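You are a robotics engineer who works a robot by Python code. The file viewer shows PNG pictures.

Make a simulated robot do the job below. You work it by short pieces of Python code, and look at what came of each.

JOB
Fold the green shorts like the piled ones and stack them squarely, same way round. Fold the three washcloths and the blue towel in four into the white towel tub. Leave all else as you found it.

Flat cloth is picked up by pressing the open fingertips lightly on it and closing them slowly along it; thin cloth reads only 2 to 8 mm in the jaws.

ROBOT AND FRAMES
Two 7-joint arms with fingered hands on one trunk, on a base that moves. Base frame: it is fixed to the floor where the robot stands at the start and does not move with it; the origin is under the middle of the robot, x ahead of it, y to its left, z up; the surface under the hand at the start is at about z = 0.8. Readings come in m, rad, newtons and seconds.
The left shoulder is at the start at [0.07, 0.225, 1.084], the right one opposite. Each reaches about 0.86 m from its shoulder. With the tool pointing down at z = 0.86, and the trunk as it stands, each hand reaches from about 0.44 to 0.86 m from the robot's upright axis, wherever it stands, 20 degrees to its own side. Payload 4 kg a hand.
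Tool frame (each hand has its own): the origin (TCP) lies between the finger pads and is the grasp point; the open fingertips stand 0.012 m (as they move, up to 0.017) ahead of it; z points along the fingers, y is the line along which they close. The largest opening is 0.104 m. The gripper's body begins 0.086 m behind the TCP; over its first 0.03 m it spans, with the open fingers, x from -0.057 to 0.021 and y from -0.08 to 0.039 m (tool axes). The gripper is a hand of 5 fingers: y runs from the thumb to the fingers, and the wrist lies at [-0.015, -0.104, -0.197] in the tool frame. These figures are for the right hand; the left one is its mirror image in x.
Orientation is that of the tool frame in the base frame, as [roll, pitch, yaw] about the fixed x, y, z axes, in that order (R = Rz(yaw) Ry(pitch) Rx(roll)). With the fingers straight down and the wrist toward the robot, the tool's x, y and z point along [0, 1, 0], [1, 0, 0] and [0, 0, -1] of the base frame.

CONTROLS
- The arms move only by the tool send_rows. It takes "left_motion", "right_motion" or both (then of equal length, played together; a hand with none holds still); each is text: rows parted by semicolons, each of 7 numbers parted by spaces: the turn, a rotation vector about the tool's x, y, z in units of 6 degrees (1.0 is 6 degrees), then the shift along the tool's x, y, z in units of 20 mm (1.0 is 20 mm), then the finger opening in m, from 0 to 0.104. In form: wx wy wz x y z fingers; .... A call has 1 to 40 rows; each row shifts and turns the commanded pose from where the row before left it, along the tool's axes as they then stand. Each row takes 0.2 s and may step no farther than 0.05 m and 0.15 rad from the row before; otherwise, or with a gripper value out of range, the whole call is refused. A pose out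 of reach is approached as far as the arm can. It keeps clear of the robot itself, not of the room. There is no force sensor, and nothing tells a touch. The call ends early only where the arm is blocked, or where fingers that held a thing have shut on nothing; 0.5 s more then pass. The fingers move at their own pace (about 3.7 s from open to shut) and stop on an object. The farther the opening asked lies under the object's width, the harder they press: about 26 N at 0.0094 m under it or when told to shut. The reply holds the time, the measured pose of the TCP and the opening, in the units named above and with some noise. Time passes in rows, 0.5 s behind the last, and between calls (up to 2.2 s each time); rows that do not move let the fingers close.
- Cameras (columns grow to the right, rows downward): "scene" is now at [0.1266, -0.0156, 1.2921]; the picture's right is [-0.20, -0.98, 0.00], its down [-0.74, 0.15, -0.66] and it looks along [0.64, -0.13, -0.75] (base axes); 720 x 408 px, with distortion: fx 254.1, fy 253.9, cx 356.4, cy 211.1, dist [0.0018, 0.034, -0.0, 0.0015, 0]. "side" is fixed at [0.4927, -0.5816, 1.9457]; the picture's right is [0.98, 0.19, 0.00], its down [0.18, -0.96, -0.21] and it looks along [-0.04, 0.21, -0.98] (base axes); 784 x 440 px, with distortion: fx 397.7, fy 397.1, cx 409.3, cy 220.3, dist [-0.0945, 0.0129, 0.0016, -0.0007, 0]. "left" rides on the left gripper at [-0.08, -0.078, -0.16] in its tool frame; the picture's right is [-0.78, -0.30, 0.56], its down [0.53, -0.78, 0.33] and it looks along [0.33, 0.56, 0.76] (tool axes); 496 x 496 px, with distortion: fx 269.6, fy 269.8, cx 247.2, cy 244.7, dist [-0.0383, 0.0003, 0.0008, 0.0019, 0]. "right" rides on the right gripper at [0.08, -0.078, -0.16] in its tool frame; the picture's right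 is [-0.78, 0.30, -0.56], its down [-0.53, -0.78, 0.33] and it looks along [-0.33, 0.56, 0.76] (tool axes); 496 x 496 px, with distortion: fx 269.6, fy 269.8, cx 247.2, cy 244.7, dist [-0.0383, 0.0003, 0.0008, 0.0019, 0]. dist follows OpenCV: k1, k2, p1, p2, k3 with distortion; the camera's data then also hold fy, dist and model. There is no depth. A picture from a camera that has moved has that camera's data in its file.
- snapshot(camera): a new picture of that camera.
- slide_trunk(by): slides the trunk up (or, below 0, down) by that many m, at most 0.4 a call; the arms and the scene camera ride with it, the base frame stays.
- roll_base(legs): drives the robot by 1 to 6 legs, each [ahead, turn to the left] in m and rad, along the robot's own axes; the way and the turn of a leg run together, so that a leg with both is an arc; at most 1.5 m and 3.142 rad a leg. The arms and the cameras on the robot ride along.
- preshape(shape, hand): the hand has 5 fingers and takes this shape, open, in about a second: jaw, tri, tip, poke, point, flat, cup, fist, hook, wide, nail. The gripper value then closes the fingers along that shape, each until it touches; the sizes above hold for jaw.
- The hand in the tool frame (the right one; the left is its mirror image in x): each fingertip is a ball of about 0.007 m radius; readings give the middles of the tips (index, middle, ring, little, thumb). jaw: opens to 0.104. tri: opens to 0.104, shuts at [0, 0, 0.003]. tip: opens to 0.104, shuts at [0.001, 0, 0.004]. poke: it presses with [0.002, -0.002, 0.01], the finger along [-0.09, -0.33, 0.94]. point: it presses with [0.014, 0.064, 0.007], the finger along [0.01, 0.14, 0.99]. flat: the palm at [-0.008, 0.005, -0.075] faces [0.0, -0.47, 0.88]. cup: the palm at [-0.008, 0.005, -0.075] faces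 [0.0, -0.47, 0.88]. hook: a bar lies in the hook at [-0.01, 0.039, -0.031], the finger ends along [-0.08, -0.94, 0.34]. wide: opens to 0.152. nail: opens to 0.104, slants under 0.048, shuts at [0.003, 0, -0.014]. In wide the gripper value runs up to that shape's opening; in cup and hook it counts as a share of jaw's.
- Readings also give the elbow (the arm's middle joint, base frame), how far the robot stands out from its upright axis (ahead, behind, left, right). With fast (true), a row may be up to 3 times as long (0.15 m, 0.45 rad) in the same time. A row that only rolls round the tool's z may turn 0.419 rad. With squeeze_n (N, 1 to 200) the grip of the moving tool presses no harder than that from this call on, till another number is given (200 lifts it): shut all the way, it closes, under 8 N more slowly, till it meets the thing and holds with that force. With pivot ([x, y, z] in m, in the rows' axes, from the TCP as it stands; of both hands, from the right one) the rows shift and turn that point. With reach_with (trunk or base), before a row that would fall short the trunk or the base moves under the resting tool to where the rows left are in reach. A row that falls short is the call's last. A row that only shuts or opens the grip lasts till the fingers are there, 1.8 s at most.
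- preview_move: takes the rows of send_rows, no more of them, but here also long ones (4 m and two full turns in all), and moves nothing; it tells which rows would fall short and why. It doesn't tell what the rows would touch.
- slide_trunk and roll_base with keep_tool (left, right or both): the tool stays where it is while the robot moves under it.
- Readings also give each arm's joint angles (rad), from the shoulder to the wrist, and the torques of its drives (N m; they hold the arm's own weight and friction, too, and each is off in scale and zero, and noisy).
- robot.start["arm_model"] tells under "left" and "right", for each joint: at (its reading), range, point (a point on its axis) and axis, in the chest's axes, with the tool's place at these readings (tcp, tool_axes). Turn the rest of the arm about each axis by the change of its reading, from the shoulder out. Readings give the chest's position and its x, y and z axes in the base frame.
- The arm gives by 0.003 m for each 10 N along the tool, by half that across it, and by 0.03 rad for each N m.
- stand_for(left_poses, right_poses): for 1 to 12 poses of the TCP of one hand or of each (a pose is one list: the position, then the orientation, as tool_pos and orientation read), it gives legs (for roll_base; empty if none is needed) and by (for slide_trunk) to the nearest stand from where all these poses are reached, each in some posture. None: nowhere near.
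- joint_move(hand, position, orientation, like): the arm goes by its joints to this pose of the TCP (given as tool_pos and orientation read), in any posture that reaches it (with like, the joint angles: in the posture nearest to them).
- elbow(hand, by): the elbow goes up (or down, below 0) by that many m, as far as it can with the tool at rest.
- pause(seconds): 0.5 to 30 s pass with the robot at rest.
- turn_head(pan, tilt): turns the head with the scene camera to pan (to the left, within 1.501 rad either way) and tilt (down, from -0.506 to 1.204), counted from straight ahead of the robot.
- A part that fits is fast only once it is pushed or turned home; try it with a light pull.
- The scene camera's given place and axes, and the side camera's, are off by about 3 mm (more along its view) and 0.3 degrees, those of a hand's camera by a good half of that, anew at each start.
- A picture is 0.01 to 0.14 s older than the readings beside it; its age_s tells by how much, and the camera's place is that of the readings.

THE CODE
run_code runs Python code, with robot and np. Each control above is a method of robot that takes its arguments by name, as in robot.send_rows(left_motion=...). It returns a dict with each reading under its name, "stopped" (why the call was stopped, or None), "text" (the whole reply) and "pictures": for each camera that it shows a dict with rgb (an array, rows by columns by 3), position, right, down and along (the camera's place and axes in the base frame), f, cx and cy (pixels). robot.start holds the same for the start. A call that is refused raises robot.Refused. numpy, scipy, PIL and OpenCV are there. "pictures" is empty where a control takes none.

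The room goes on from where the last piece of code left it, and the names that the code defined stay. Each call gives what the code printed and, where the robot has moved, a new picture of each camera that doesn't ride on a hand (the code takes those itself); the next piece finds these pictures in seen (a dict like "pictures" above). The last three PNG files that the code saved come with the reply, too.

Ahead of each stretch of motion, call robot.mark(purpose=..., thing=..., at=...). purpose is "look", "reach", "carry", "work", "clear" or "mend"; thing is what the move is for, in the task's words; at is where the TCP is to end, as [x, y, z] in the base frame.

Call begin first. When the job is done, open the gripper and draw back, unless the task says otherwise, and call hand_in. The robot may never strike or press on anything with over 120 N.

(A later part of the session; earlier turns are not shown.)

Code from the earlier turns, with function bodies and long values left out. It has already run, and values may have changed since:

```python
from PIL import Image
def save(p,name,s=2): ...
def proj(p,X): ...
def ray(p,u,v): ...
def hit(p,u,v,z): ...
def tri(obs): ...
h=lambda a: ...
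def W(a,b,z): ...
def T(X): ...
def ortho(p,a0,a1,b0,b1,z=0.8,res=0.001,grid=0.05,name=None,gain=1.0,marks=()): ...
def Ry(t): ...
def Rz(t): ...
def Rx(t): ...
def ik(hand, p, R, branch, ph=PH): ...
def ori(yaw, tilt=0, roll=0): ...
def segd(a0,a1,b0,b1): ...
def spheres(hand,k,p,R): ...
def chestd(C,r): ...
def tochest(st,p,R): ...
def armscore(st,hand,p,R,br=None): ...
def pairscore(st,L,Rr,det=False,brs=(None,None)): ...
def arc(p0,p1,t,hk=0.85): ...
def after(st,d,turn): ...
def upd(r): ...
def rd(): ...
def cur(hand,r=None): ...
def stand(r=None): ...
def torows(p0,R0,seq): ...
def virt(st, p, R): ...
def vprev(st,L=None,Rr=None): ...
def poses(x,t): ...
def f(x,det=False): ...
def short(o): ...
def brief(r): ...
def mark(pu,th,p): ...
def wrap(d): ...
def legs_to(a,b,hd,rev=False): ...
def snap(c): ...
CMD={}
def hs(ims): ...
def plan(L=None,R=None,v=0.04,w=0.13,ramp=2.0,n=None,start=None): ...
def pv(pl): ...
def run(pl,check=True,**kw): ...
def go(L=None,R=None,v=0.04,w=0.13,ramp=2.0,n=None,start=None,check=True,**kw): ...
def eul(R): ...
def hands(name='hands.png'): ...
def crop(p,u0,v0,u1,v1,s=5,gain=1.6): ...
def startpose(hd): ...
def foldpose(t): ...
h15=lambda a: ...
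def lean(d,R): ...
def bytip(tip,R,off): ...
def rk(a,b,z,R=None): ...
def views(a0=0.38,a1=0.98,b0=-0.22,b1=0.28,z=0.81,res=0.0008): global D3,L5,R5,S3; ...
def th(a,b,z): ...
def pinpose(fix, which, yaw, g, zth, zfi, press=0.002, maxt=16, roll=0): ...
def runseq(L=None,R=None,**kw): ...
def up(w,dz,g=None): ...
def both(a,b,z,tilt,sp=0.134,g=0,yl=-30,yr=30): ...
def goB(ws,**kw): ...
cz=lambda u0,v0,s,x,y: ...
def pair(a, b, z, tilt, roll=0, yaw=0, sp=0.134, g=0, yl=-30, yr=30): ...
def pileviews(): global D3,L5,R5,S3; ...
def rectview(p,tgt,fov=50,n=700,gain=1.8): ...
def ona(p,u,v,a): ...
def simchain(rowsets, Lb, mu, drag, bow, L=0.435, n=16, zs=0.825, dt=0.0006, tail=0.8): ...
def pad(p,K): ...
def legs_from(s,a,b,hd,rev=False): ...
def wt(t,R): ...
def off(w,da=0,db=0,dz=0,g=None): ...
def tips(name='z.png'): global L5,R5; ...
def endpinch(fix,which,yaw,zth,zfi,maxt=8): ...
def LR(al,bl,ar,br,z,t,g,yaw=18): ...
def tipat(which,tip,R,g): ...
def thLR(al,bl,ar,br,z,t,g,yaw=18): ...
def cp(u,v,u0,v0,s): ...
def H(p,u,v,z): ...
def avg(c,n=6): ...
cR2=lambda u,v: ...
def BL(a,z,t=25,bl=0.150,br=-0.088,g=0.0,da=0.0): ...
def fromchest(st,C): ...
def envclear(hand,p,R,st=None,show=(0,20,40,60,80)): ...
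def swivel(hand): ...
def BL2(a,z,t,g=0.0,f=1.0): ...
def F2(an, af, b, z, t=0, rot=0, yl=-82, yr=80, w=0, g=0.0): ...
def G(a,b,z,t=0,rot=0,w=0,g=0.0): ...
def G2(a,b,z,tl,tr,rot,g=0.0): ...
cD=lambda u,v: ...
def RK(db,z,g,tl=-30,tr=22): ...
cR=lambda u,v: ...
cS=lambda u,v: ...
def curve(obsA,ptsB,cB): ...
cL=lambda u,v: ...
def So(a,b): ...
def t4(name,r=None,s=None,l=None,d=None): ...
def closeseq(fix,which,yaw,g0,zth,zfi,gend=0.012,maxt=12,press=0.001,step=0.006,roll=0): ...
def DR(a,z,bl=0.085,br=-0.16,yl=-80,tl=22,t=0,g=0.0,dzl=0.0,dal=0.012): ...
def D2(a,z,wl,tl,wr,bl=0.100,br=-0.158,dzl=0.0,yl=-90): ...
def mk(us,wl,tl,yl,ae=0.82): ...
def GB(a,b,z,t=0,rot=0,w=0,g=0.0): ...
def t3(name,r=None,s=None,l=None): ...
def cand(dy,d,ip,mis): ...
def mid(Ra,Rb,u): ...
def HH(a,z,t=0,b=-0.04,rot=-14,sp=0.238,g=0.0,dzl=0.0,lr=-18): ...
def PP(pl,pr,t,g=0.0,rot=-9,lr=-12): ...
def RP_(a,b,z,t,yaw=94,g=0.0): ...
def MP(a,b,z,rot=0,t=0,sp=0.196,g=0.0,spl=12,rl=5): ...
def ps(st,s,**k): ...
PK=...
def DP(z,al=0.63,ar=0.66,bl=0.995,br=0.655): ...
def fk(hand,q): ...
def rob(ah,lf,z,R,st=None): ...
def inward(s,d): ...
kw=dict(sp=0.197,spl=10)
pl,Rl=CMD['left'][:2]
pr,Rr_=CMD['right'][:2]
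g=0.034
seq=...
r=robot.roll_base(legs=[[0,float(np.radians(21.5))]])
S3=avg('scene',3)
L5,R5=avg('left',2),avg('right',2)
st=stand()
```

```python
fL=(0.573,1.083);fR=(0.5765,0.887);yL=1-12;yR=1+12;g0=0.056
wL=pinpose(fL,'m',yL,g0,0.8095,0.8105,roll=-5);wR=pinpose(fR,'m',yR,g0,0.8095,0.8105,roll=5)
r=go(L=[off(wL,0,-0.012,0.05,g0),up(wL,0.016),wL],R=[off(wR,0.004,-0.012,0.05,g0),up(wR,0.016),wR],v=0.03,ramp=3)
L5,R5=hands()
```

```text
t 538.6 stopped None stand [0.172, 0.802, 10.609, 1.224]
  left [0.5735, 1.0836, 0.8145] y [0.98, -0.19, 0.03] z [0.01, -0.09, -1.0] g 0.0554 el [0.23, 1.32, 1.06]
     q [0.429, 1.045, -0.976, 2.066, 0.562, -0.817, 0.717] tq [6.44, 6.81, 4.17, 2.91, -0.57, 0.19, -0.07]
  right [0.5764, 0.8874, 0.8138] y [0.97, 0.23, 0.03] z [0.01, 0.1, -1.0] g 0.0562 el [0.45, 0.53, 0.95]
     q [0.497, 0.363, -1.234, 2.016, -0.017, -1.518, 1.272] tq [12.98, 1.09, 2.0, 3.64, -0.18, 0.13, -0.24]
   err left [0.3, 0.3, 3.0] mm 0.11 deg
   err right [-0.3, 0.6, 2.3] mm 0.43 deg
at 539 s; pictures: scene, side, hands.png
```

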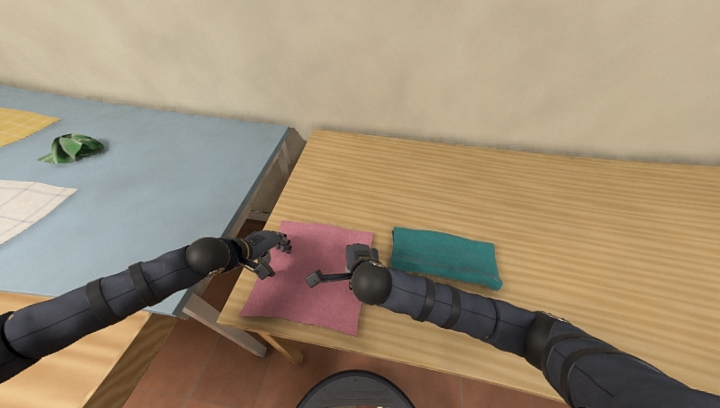

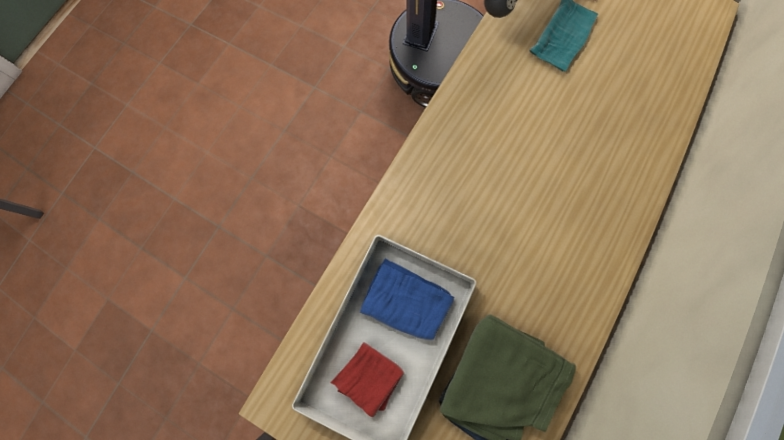

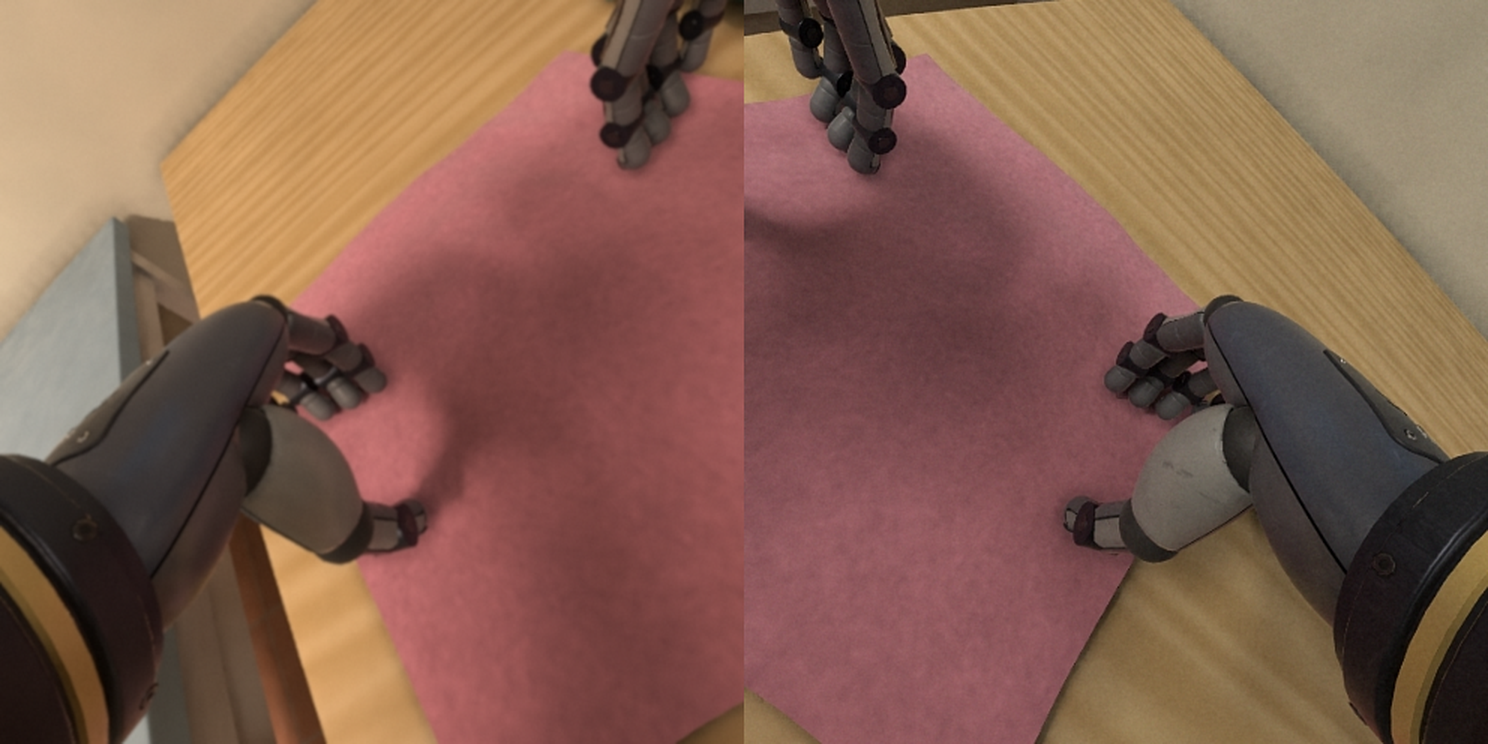

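```python
mark('work','pink washcloth',wR[0])
sL=closeseq(fL,'m',yL,g0,0.810,0.811,gend=0.008,step=0.006,roll=-5);sR=closeseq(fR,'m',yR,g0,0.8095,0.8105,gend=0.008,step=0.006,roll=5)
sL=inward(sL,[0,-0.003,0]);sR=inward(sR,[0,0.003,0])
r=runseq(L=sL,R=sR)
print([l for l in r['text'].split('\n') if 'tip' in l][:2])
L5,R5=hands()
```

```text
t 540.9 stopped None stand [0.172, 0.803, 10.603, 1.224]
  left [0.5725, 1.0801, 0.8161] y [0.98, -0.19, 0.09] z [0.07, -0.11, -0.99] g 0.0144 el [0.22, 1.33, 1.06]
     q [0.377, 1.059, -0.955, 2.089, 0.48, -0.757, 0.764] tq [7.39, 6.55, 6.29, 4.34, -0.57, 0.66, 0.03]
  right [0.5762, 0.8896, 0.8164] y [0.97, 0.22, 0.09] z [0.07, 0.11, -0.99] g 0.0 el [0.45, 0.53, 0.95]
     q [0.482, 0.361, -1.26, 2.028, -0.105, -1.517, 1.297] tq [12.81, 0.67, 2.01, 5.42, -0.24, 0.28, -0.12]
   err left [-0.5, -0.2, 1.1] mm 0.32 deg
   err right [-0.3, -0.1, 1.9] mm 0.15 deg
['left_fingertips: [[-0.0054, 0.0128, 0.0032], [0.0114, 0.0131, 0.0039], [0.0266, 0.0098, 0.0005], [0.0417, 0.0119, -0.0121], [-0.0016, -0.0045, -0.0001]]', 'right_fingertips: [[0.0066, 0.0058, 0.0055], [-0.0118, 0.0091, 0.0054], [-0.028, 0.0008, 0.0001], [-0.0412, 0.0031, -0.012], [-0.0003, -0.0089, 0.0051]]']
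at 541 s; pictures: scene, side, hands.png
```

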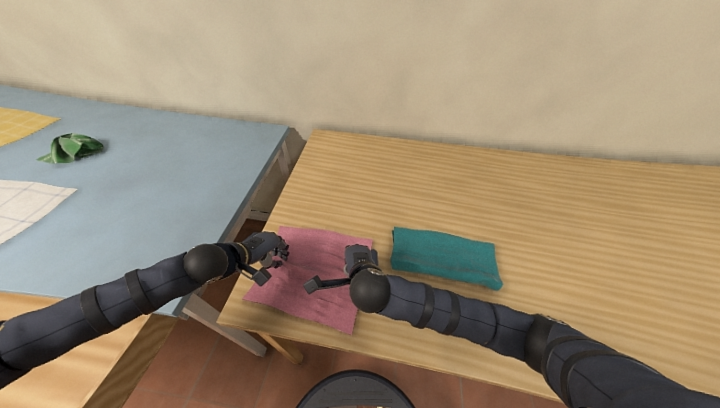

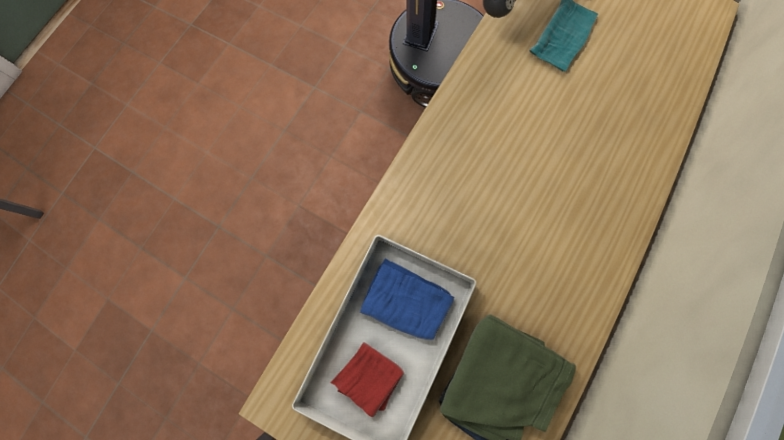

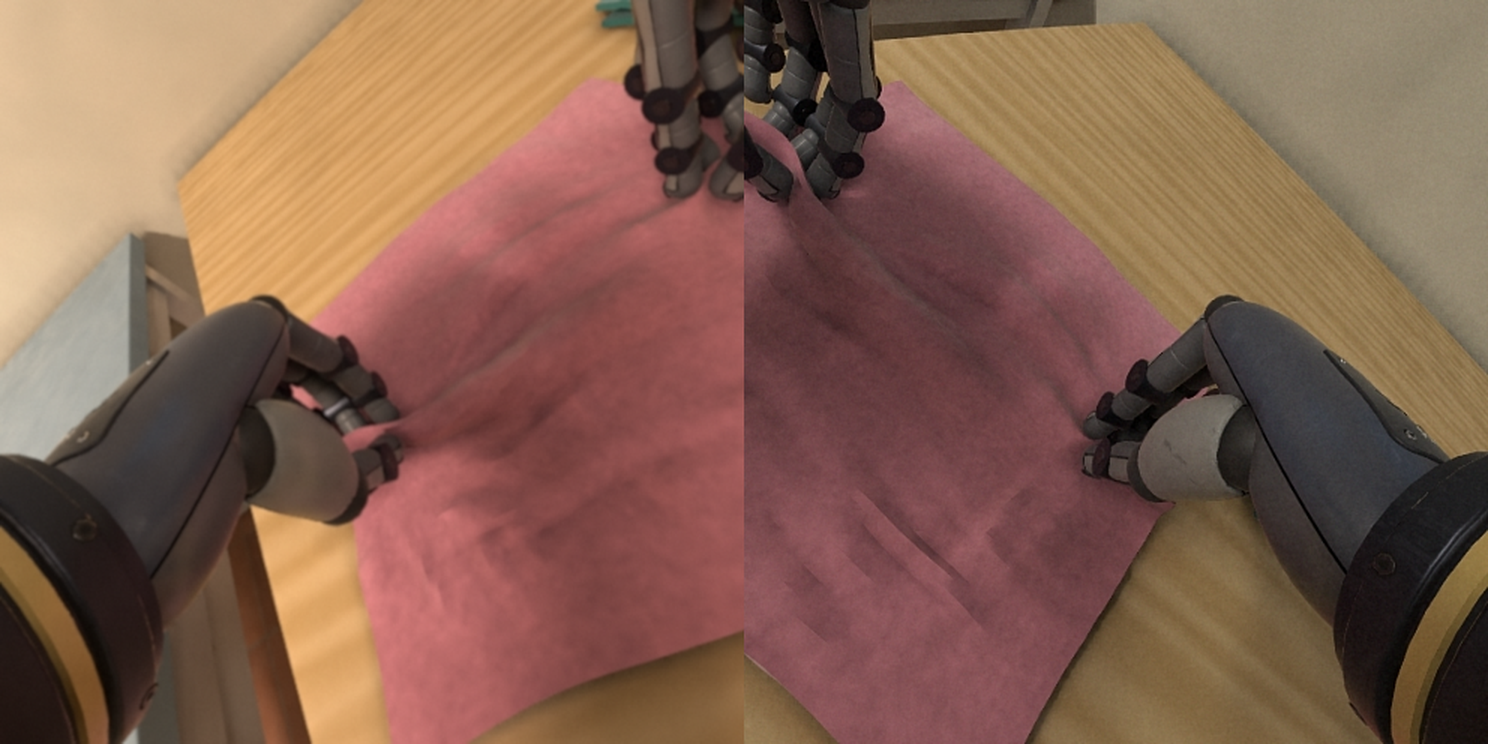

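```python
L5,R5=avg('left',3),avg('right',3);S3=avg('scene',3)
Image.fromarray(hs([crop(L5,380,40,496,160,6,1.6),crop(R5,190,230,320,370,5.1,2.2)])).save('z.png')
Image.fromarray(hs([ortho(P_,0.38,0.76,0.81,1.19,z=0.802,res=0.00075,gain=g_) for P_,g_ in ((S3,1.2),(L5,1.2),(R5,1.6))])).save('o1.png')
```

```text
at 541 s; pictures: z.png, o1.png
```

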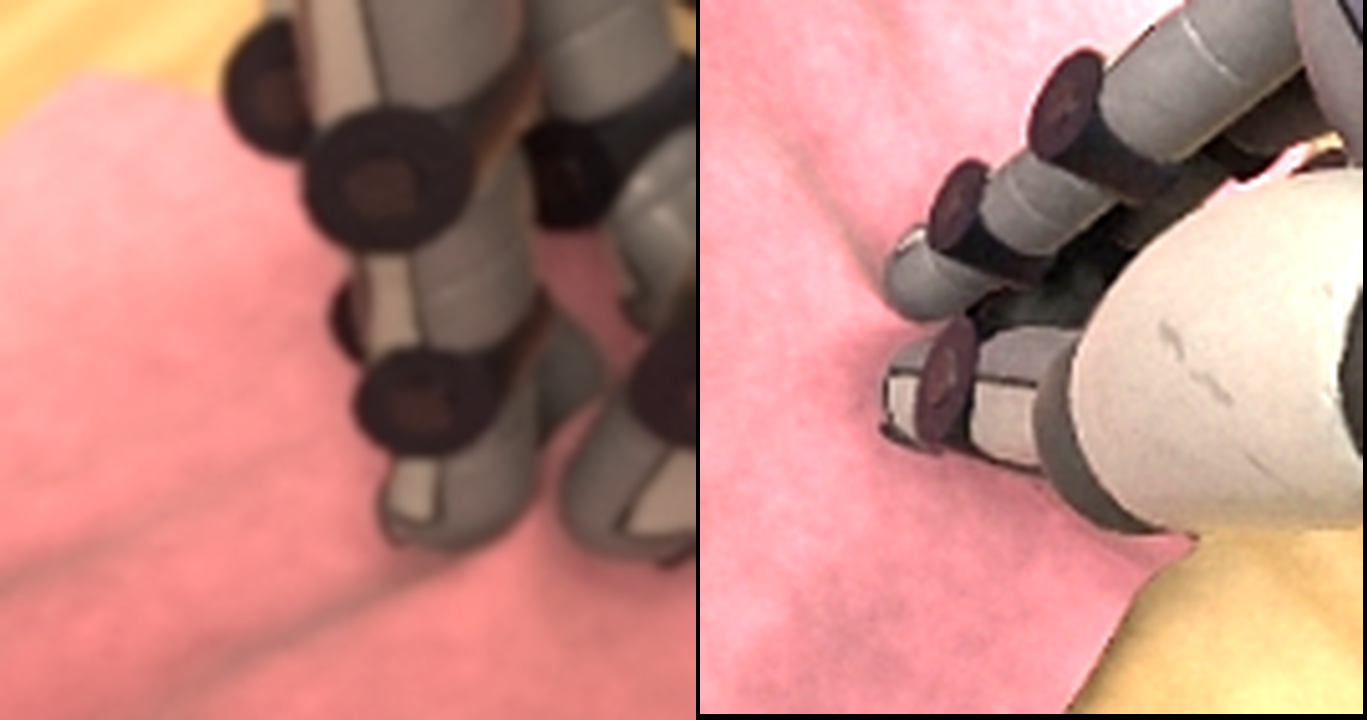

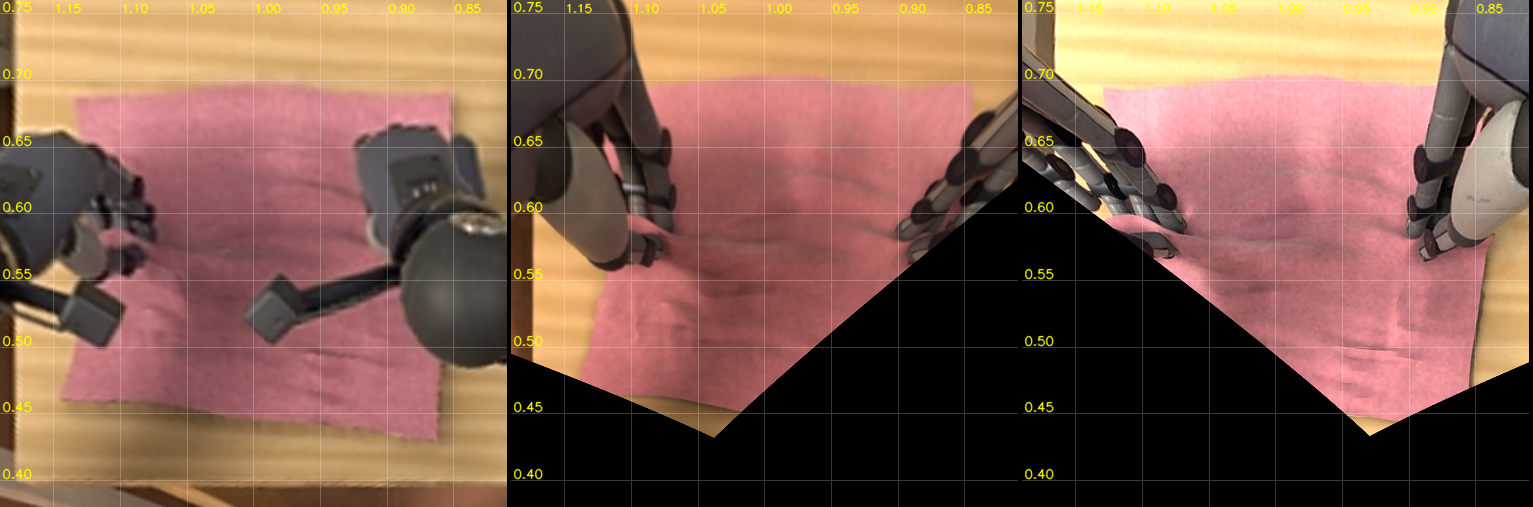

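```python
mark('mend','pink washcloth',wR[0])
p,R_,_=CMD['right']
w=pinpose((0.57,0.889),'m',yR-3,g0,0.8085,0.811,roll=4)
r=runseq(R=[(p+[0,0,0.008],R_,0.0),(p+[0,0,0.014],R_,g0)]+[(w[0]+[0,0,0.018],w[1],g0)]*2)
L5,R5=avg('left',2),avg('right',2);S3=avg('scene',3)
Image.fromarray(hs([ortho(P_,0.38,0.76,0.81,1.19,z=0.802,res=0.00075,gain=g_) for P_,g_ in ((S3,1.2),(L5,1.2),(R5,1.6))])).save('o1.png');hands();
```

```text
t 542.3 stopped None stand [0.173, 0.803, 10.603, 1.224]
  left [0.5729, 1.0801, 0.8161] y [0.98, -0.19, 0.09] z [0.07, -0.1, -0.99] g 0.0098 el [0.22, 1.33, 1.06]
     q [0.377, 1.059, -0.955, 2.089, 0.48, -0.757, 0.764] tq [6.42, 7.52, 5.77, 4.52, -0.61, 0.52, 0.08]
  right [0.5702, 0.8882, 0.8293] y [0.98, 0.17, 0.05] z [0.04, 0.07, -1.0] g 0.0546 el [0.45, 0.54, 0.94]
     q [0.489, 0.316, -1.234, 2.049, -0.08, -1.642, 1.29] tq [15.3, -0.85, 2.85, 6.05, -0.53, 0.63, -0.13]
   err right [0.1, -0.6, 0.0] mm 0.35 deg
at 542 s; pictures: scene, side, o1.png, hands.png
```

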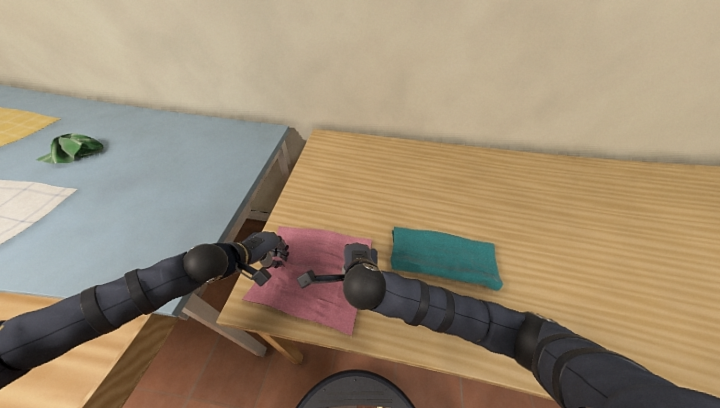

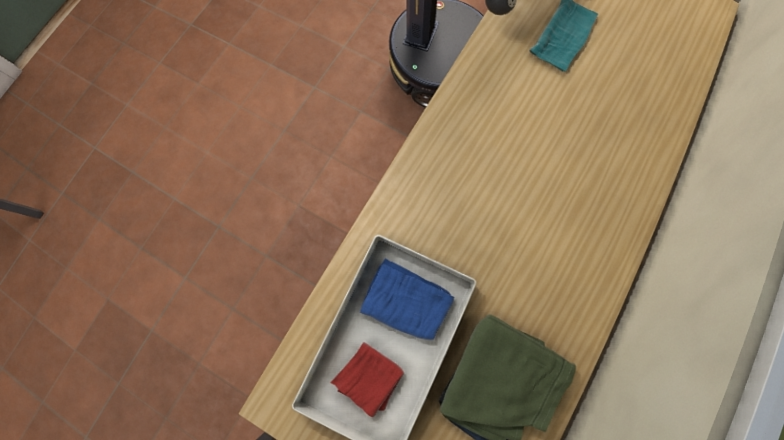

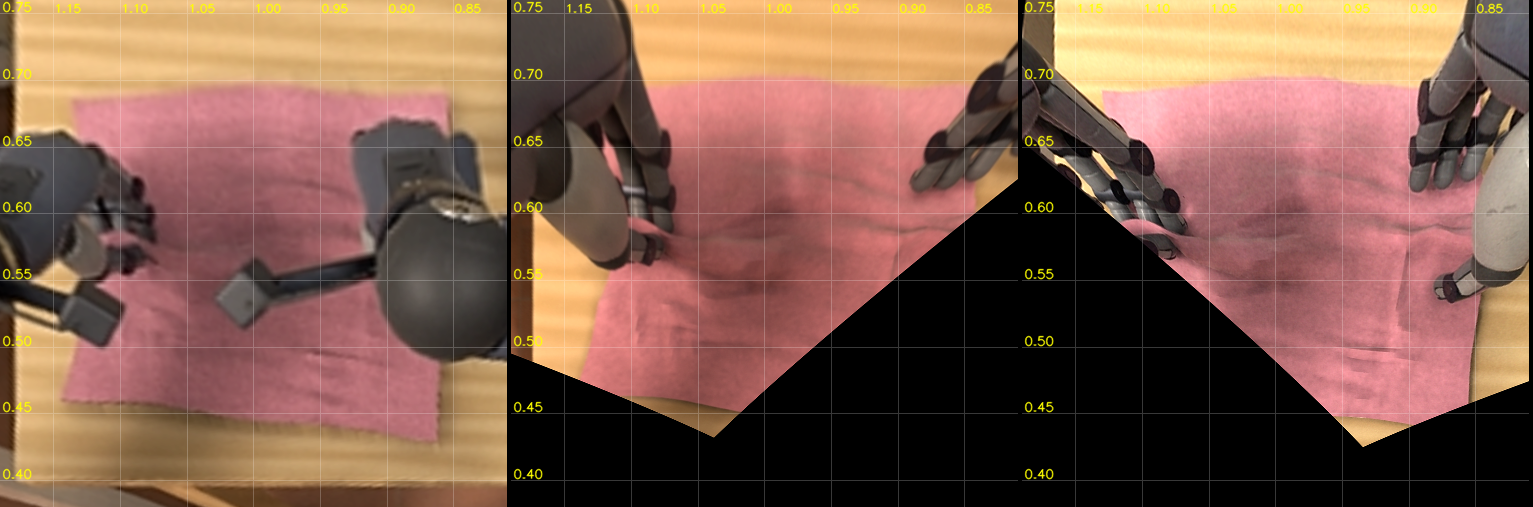

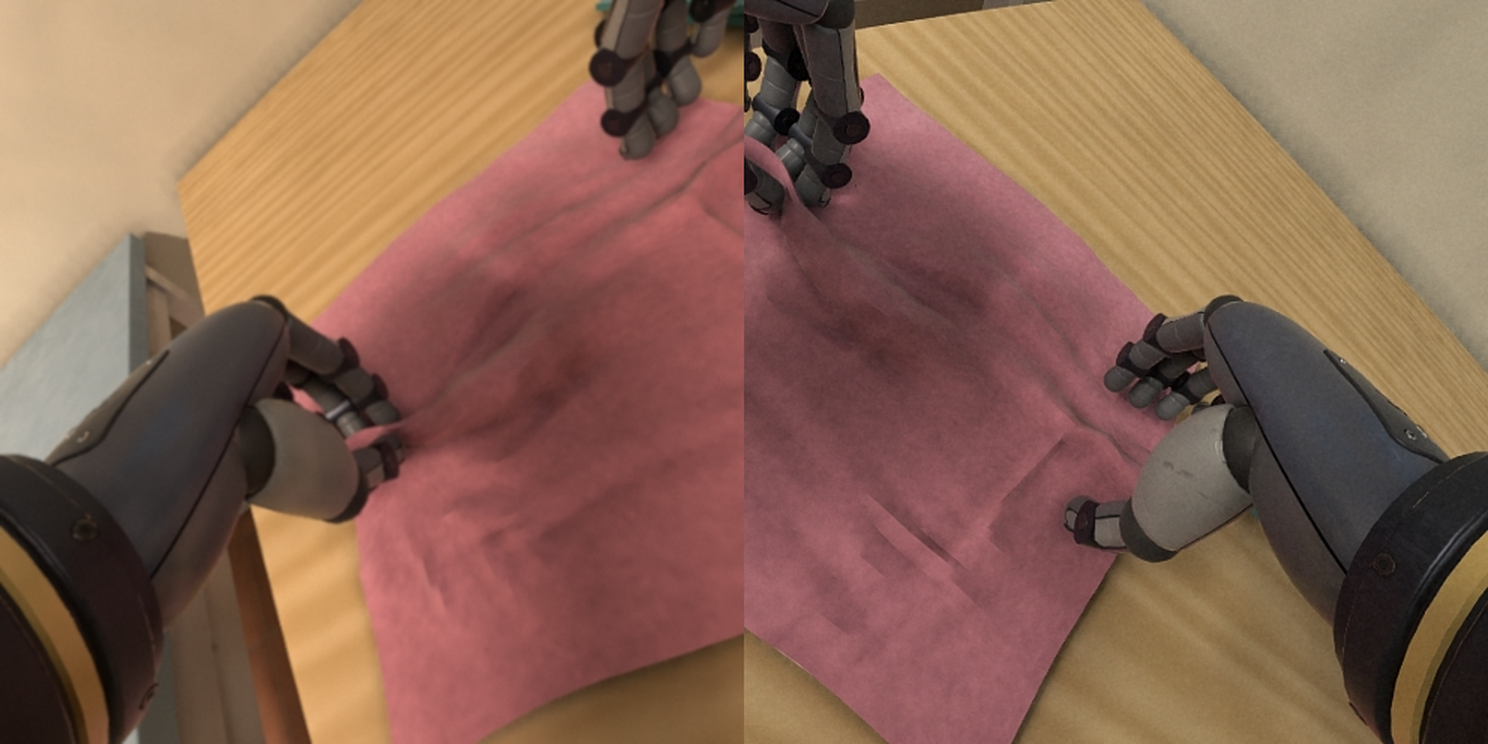

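```python
fR=(0.566,0.889);yR=10
w=pinpose(fR,'m',yR,g0,0.808,0.811,roll=4)
r=go(R=[w],v=0.012)
r=runseq(R=closeseq(fR,'m',yR,g0,0.8085,0.8115,gend=0.008,step=0.006,roll=4,press=0.0015,maxt=9))
print([l for l in r['text'].split('\n') if 'tip' in l][:2])
L5,R5=hands();S3=avg('scene',3)
Image.fromarray(hs([ortho(P_,0.38,0.76,0.81,1.19,z=0.802,res=0.00075,gain=g_) for P_,g_ in ((S3,1.2),(L5,1.2),(R5,1.6))])).save('o1.png')
```

```text
t 543.6 stopped None stand [0.172, 0.803, 10.597, 1.224]
  left [0.5725, 1.08, 0.8162] y [0.98, -0.19, 0.09] z [0.07, -0.1, -0.99] g 0.008 el [0.22, 1.33, 1.06]
     q [0.377, 1.059, -0.955, 2.089, 0.48, -0.757, 0.764] tq [6.61, 7.27, 5.95, 4.77, -0.6, 0.58, 0.11]
  right [0.5659, 0.8894, 0.8149] y [0.98, 0.17, 0.05] z [0.04, 0.09, -1.0] g 0.0556 el [0.44, 0.54, 0.94]
     q [0.461, 0.325, -1.25, 2.026, -0.112, -1.592, 1.309] tq [11.16, 0.6, 1.42, 4.12, 0.03, 0.21, -0.16]
   err right [-0.2, 0.6, 3.9] mm 0.45 deg
t 545.8 stopped None stand [0.173, 0.803, 10.603, 1.225]
  left [0.5727, 1.08, 0.8162] y [0.98, -0.19, 0.09] z [0.07, -0.11, -0.99] g 0.008 el [0.22, 1.33, 1.06]
     q [0.375, 1.058, -0.955, 2.087, 0.478, -0.756, 0.764] tq [7.17, 7.4, 5.77, 3.95, -0.68, 0.53, -0.02]
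  right [0.5656, 0.889, 0.8155] y [0.97, 0.17, 0.15] z [0.14, 0.1, -0.99] g 0.0158 el [0.44, 0.53, 0.94]
     q [0.45, 0.337, -1.312, 2.035, -0.241, -1.574, 1.358] tq [13.35, -0.88, 2.76, 6.23, -0.56, 0.46, -0.15]
   err right [-0.1, 0.3, 0.8] mm 0.31 deg
['left_fingertips: [[-0.005, 0.0123, 0.0038], [0.0113, 0.0099, 0.0033], [0.0268, 0.0058, 0.001], [0.0425, 0.0077, -0.0114], [-0.0014, -0.0051, 0.0014]]', 'right_fingertips: [[0.0059, 0.0141, 0.0031], [-0.0106, 0.0144, 0.0026], [-0.0272, 0.011, 0.0005], [-0.043, 0.0131, -0.0119], [0.0015, -0.0063, -0.0002]]']
at 546 s; pictures: scene, side, hands.png, o1.png
```

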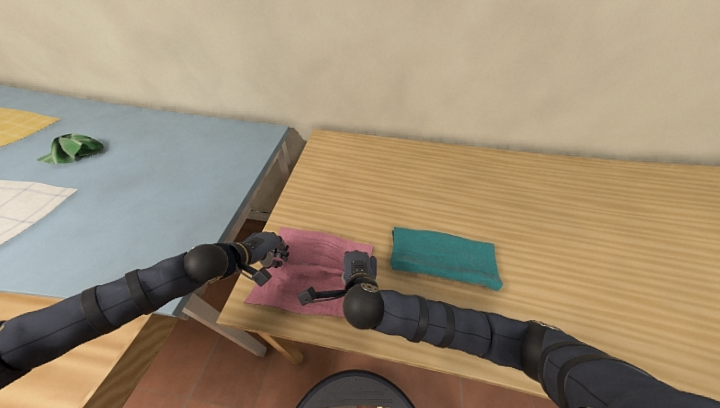

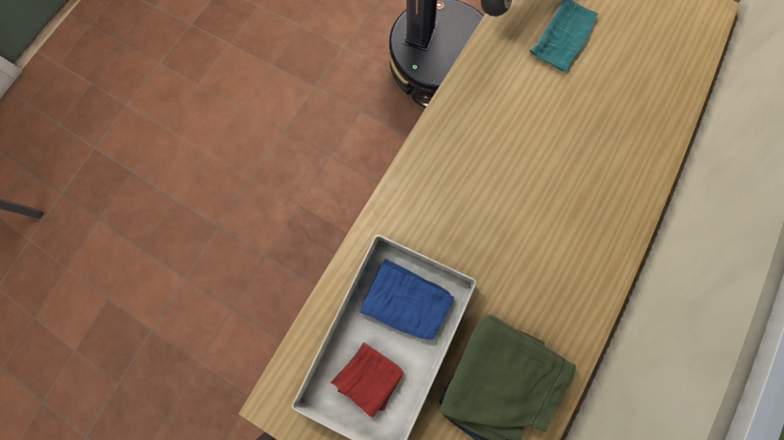

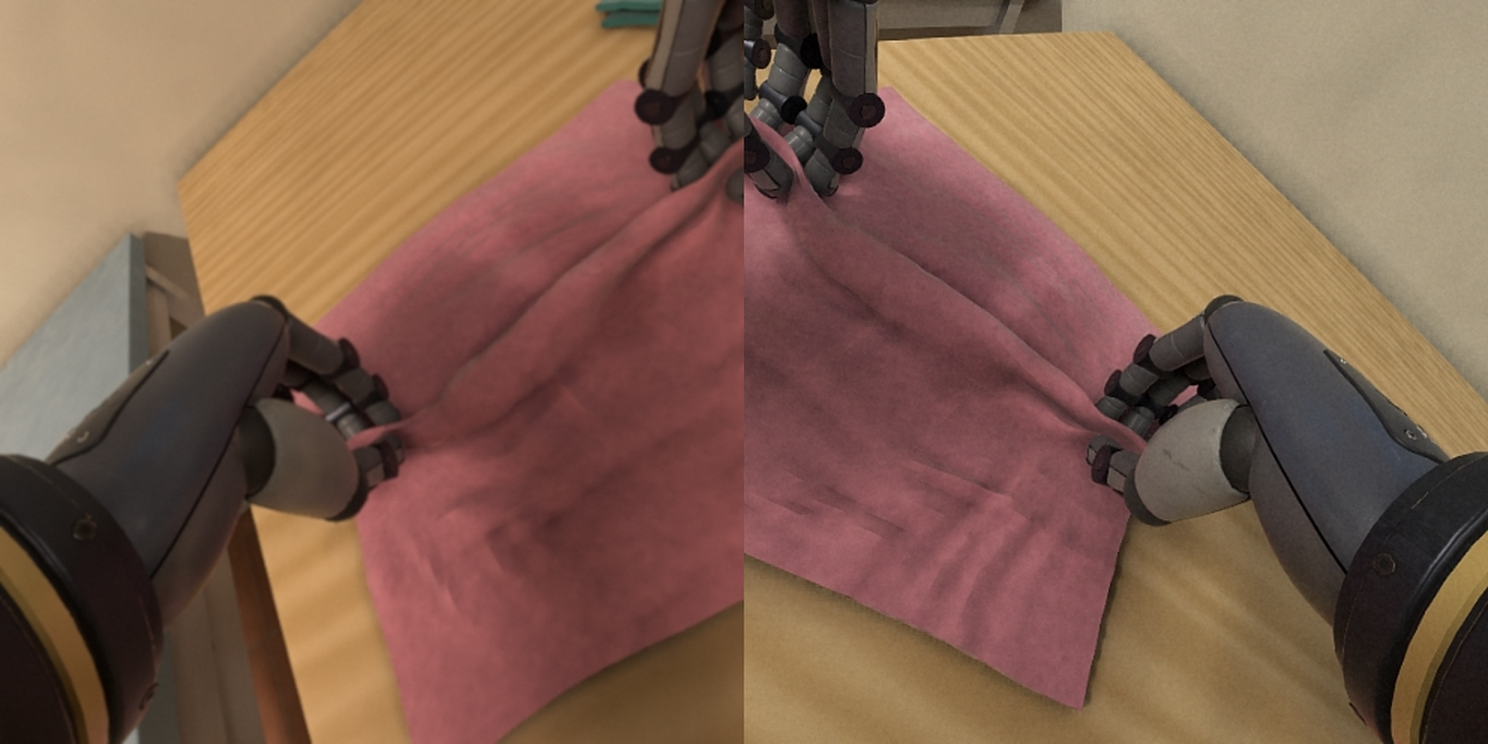

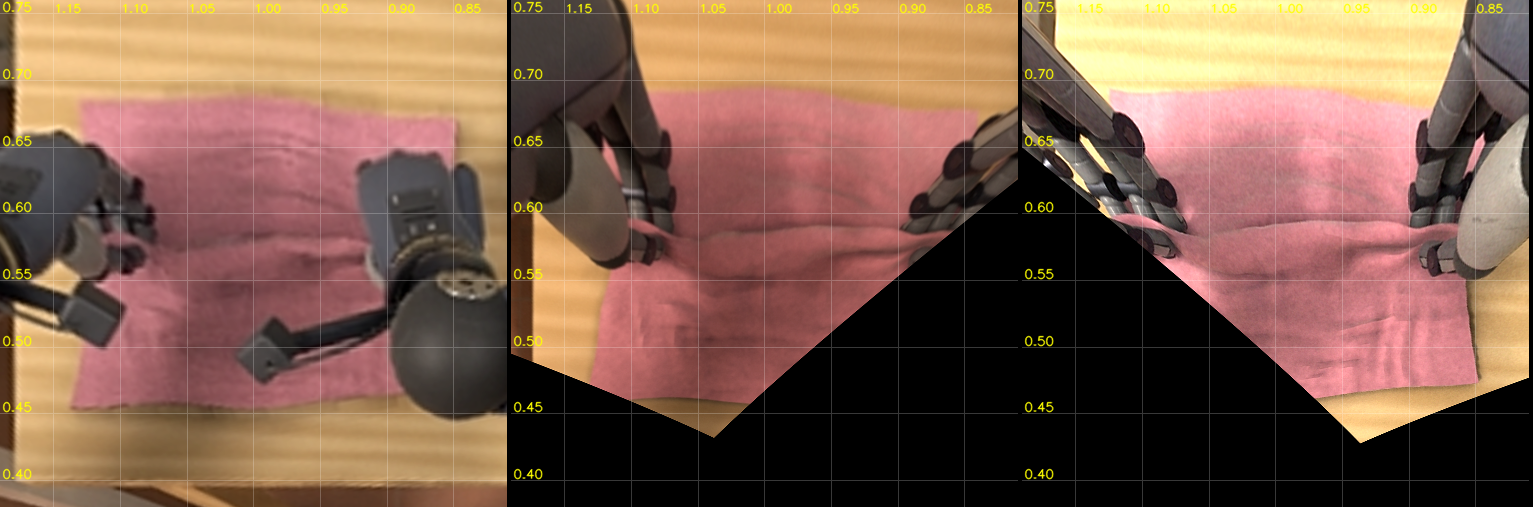

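```python
pl,Rl=CMD['left'][:2];pr,Rr_=CMD['right'][:2]
kw=dict(sp=0.195,spl=10)
def MPd(*a,dz=0.008,**k):
    s=MP(*a,**k);return [s[0],(s[1][0]-[0,0,dz],s[1][1],s[1][2])]
seq=[[(pl+[0,0,0.006],Rl,0.0),(pr+[0,0,0.006],Rr_,0.0)],MPd(0.57,0.985,0.89,0,-2,**kw),MPd(0.565,0.983,0.955,0,-18,**kw),MPd(0.555,0.98,0.945,0,-38,**kw)]
rest=[MPd(0.558,0.98,0.924,0,-41,**kw),MPd(0.59,0.98,0.913,0,-42,**kw),MPd(0.635,0.98,0.884,0,-42,dz=0.005,**kw),MPd(0.673,0.98,0.848,0,-42,dz=0.002,**kw),MPd(0.695,0.98,0.828,0,-41,dz=0,**kw)]
print(pv(plan(L=[x[0] for x in seq+rest],R=[x[1] for x in seq+rest])))
mark('work','pink washcloth',rest[-1][1][0])
r=goB(seq,v=0.026,w=0.11,ramp=3)
print([l for l in r['text'].split('\n') if 'tip' in l][:2])
L5,R5=hands();S3=snap('scene')
Image.fromarray(crop(S3,190,170,450,380,4,1.3)).save('s.png')
```

```text
(14, ['every row is in reach'])
t 548.5 stopped None stand [0.173, 0.803, 10.603, 1.224]
  left [0.5555, 1.0772, 0.9457] y [0.78, -0.17, -0.61] z [-0.63, -0.08, -0.78] g 0.0052 el [0.35, 1.3, 1.1]
     q [0.944, 0.831, -0.951, 1.868, 1.365, -1.717, 0.62] tq [12.76, 3.88, 6.67, 2.68, -0.42, 0.08, 0.12]
  right [0.5555, 0.8829, 0.9377] y [0.78, 0.17, -0.61] z [-0.62, 0.08, -0.78] g 0.0072 el [0.54, 0.56, 1.02]
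     q [0.833, 0.295, -0.953, 1.911, 1.005, -1.895, 1.349] tq [21.37, -0.26, 3.94, 3.77, 0.06, 0.38, -0.13]
   err left [0.5, -0.3, 0.7] mm 0.35 deg
   err right [0.5, 0.4, 0.7] mm 0.29 deg
['left_fingertips: [[-0.0061, 0.0103, 0.004], [0.0106, 0.0087, 0.0026], [0.0267, 0.0053, 0.0011], [0.0427, 0.0073, -0.0116], [-0.0026, -0.0071, 0.0028]]', 'right_fingertips: [[0.0064, 0.0115, 0.0032], [-0.0103, 0.0106, 0.0029], [-0.0267, 0.0065, 0.0006], [-0.0421, 0.0079, -0.0113], [0.0021, -0.0075, 0.0024]]']
at 549 s; pictures: scene, side, hands.png, s.png
```

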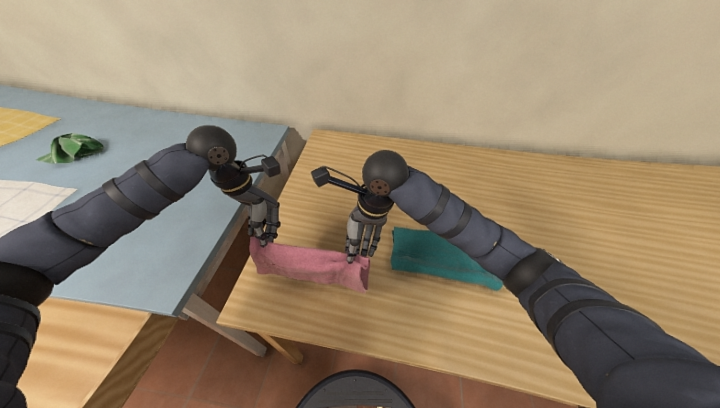

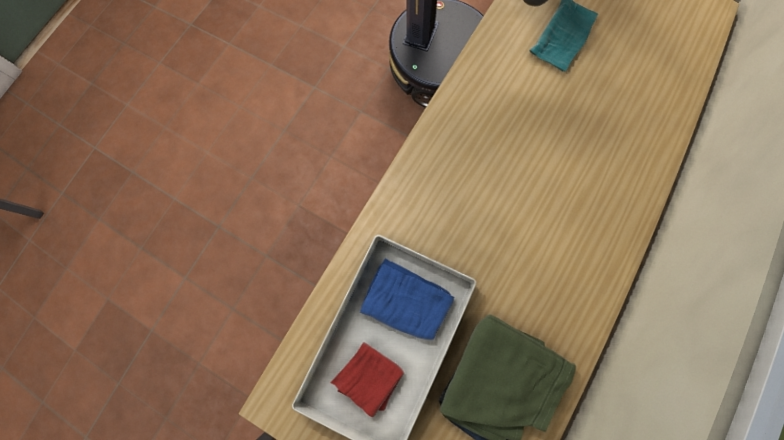

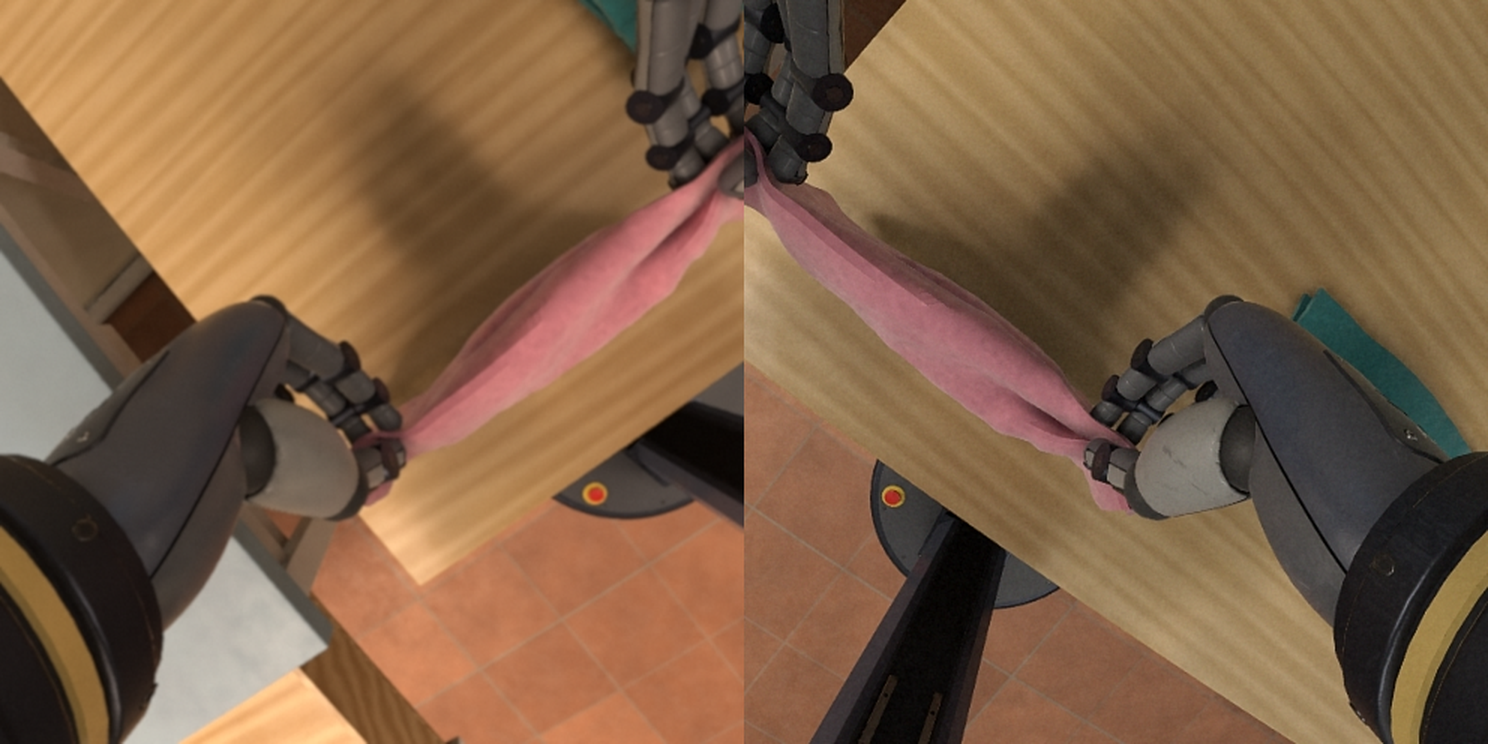

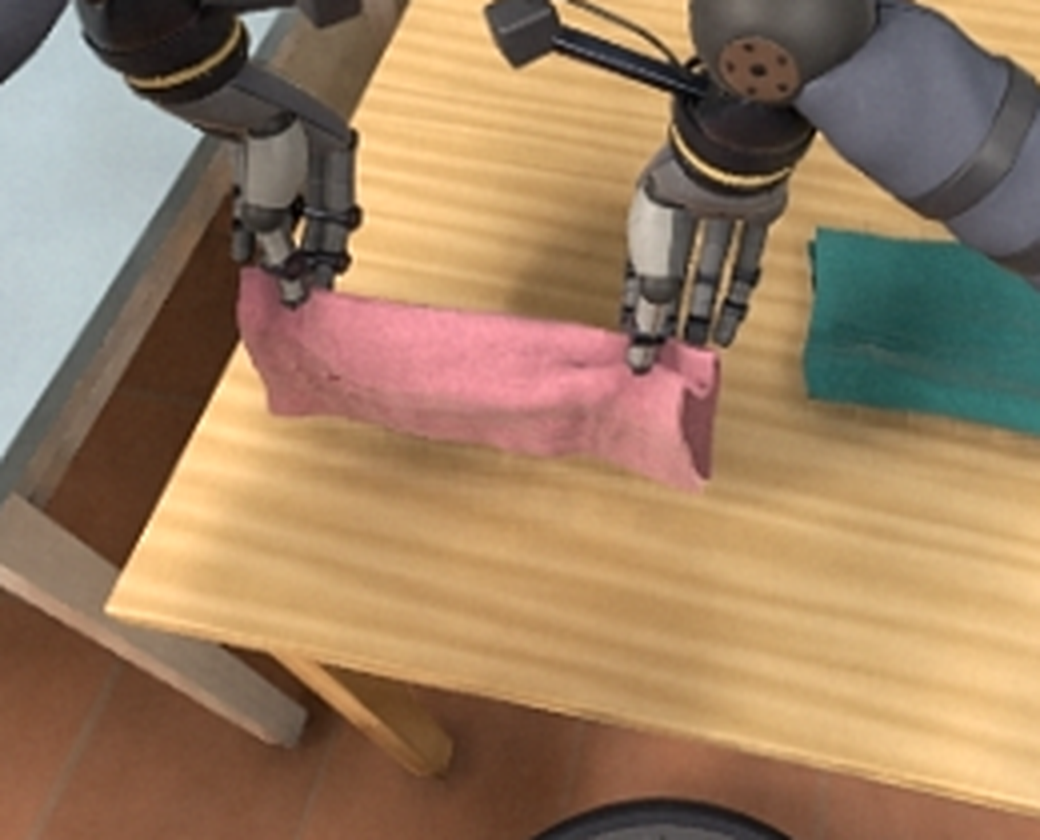

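```python
r=goB(rest,v=0.02)
L5,R5=hands();S3=avg('scene',3)
Image.fromarray(hs([ortho(P_,0.42,0.80,0.79,1.17,z=0.805,res=0.00075,gain=g_) for P_,g_ in ((S3,1.2),(L5,1.2),(R5,1.6))])).save('o1.png')
```

```text
t 552.2 stopped None stand [0.173, 0.803, 10.603, 1.224]
  left [0.6958, 1.0772, 0.8291] y [0.74, -0.18, -0.65] z [-0.66, -0.08, -0.74] g 0.0052 el [0.45, 1.19, 1.07]
     q [1.035, 0.389, -1.068, 0.955, 1.203, -1.532, 0.18] tq [17.61, 1.93, 5.49, 4.29, -0.22, 0.13, 0.02]
  right [0.695, 0.8825, 0.8286] y [0.74, 0.18, -0.65] z [-0.67, 0.09, -0.74] g 0.007 el [0.56, 0.59, 1.04]
     q [0.953, 0.229, -1.077, 1.166, 1.07, -1.504, 0.873] tq [26.27, 0.23, 4.21, 3.48, 0.03, 0.42, -0.2]
   err left [0.8, -0.3, 1.1] mm 0.25 deg
   err right [0.0, 0.0, 0.6] mm 0.33 deg
at 552 s; pictures: scene, side, hands.png, o1.png
```

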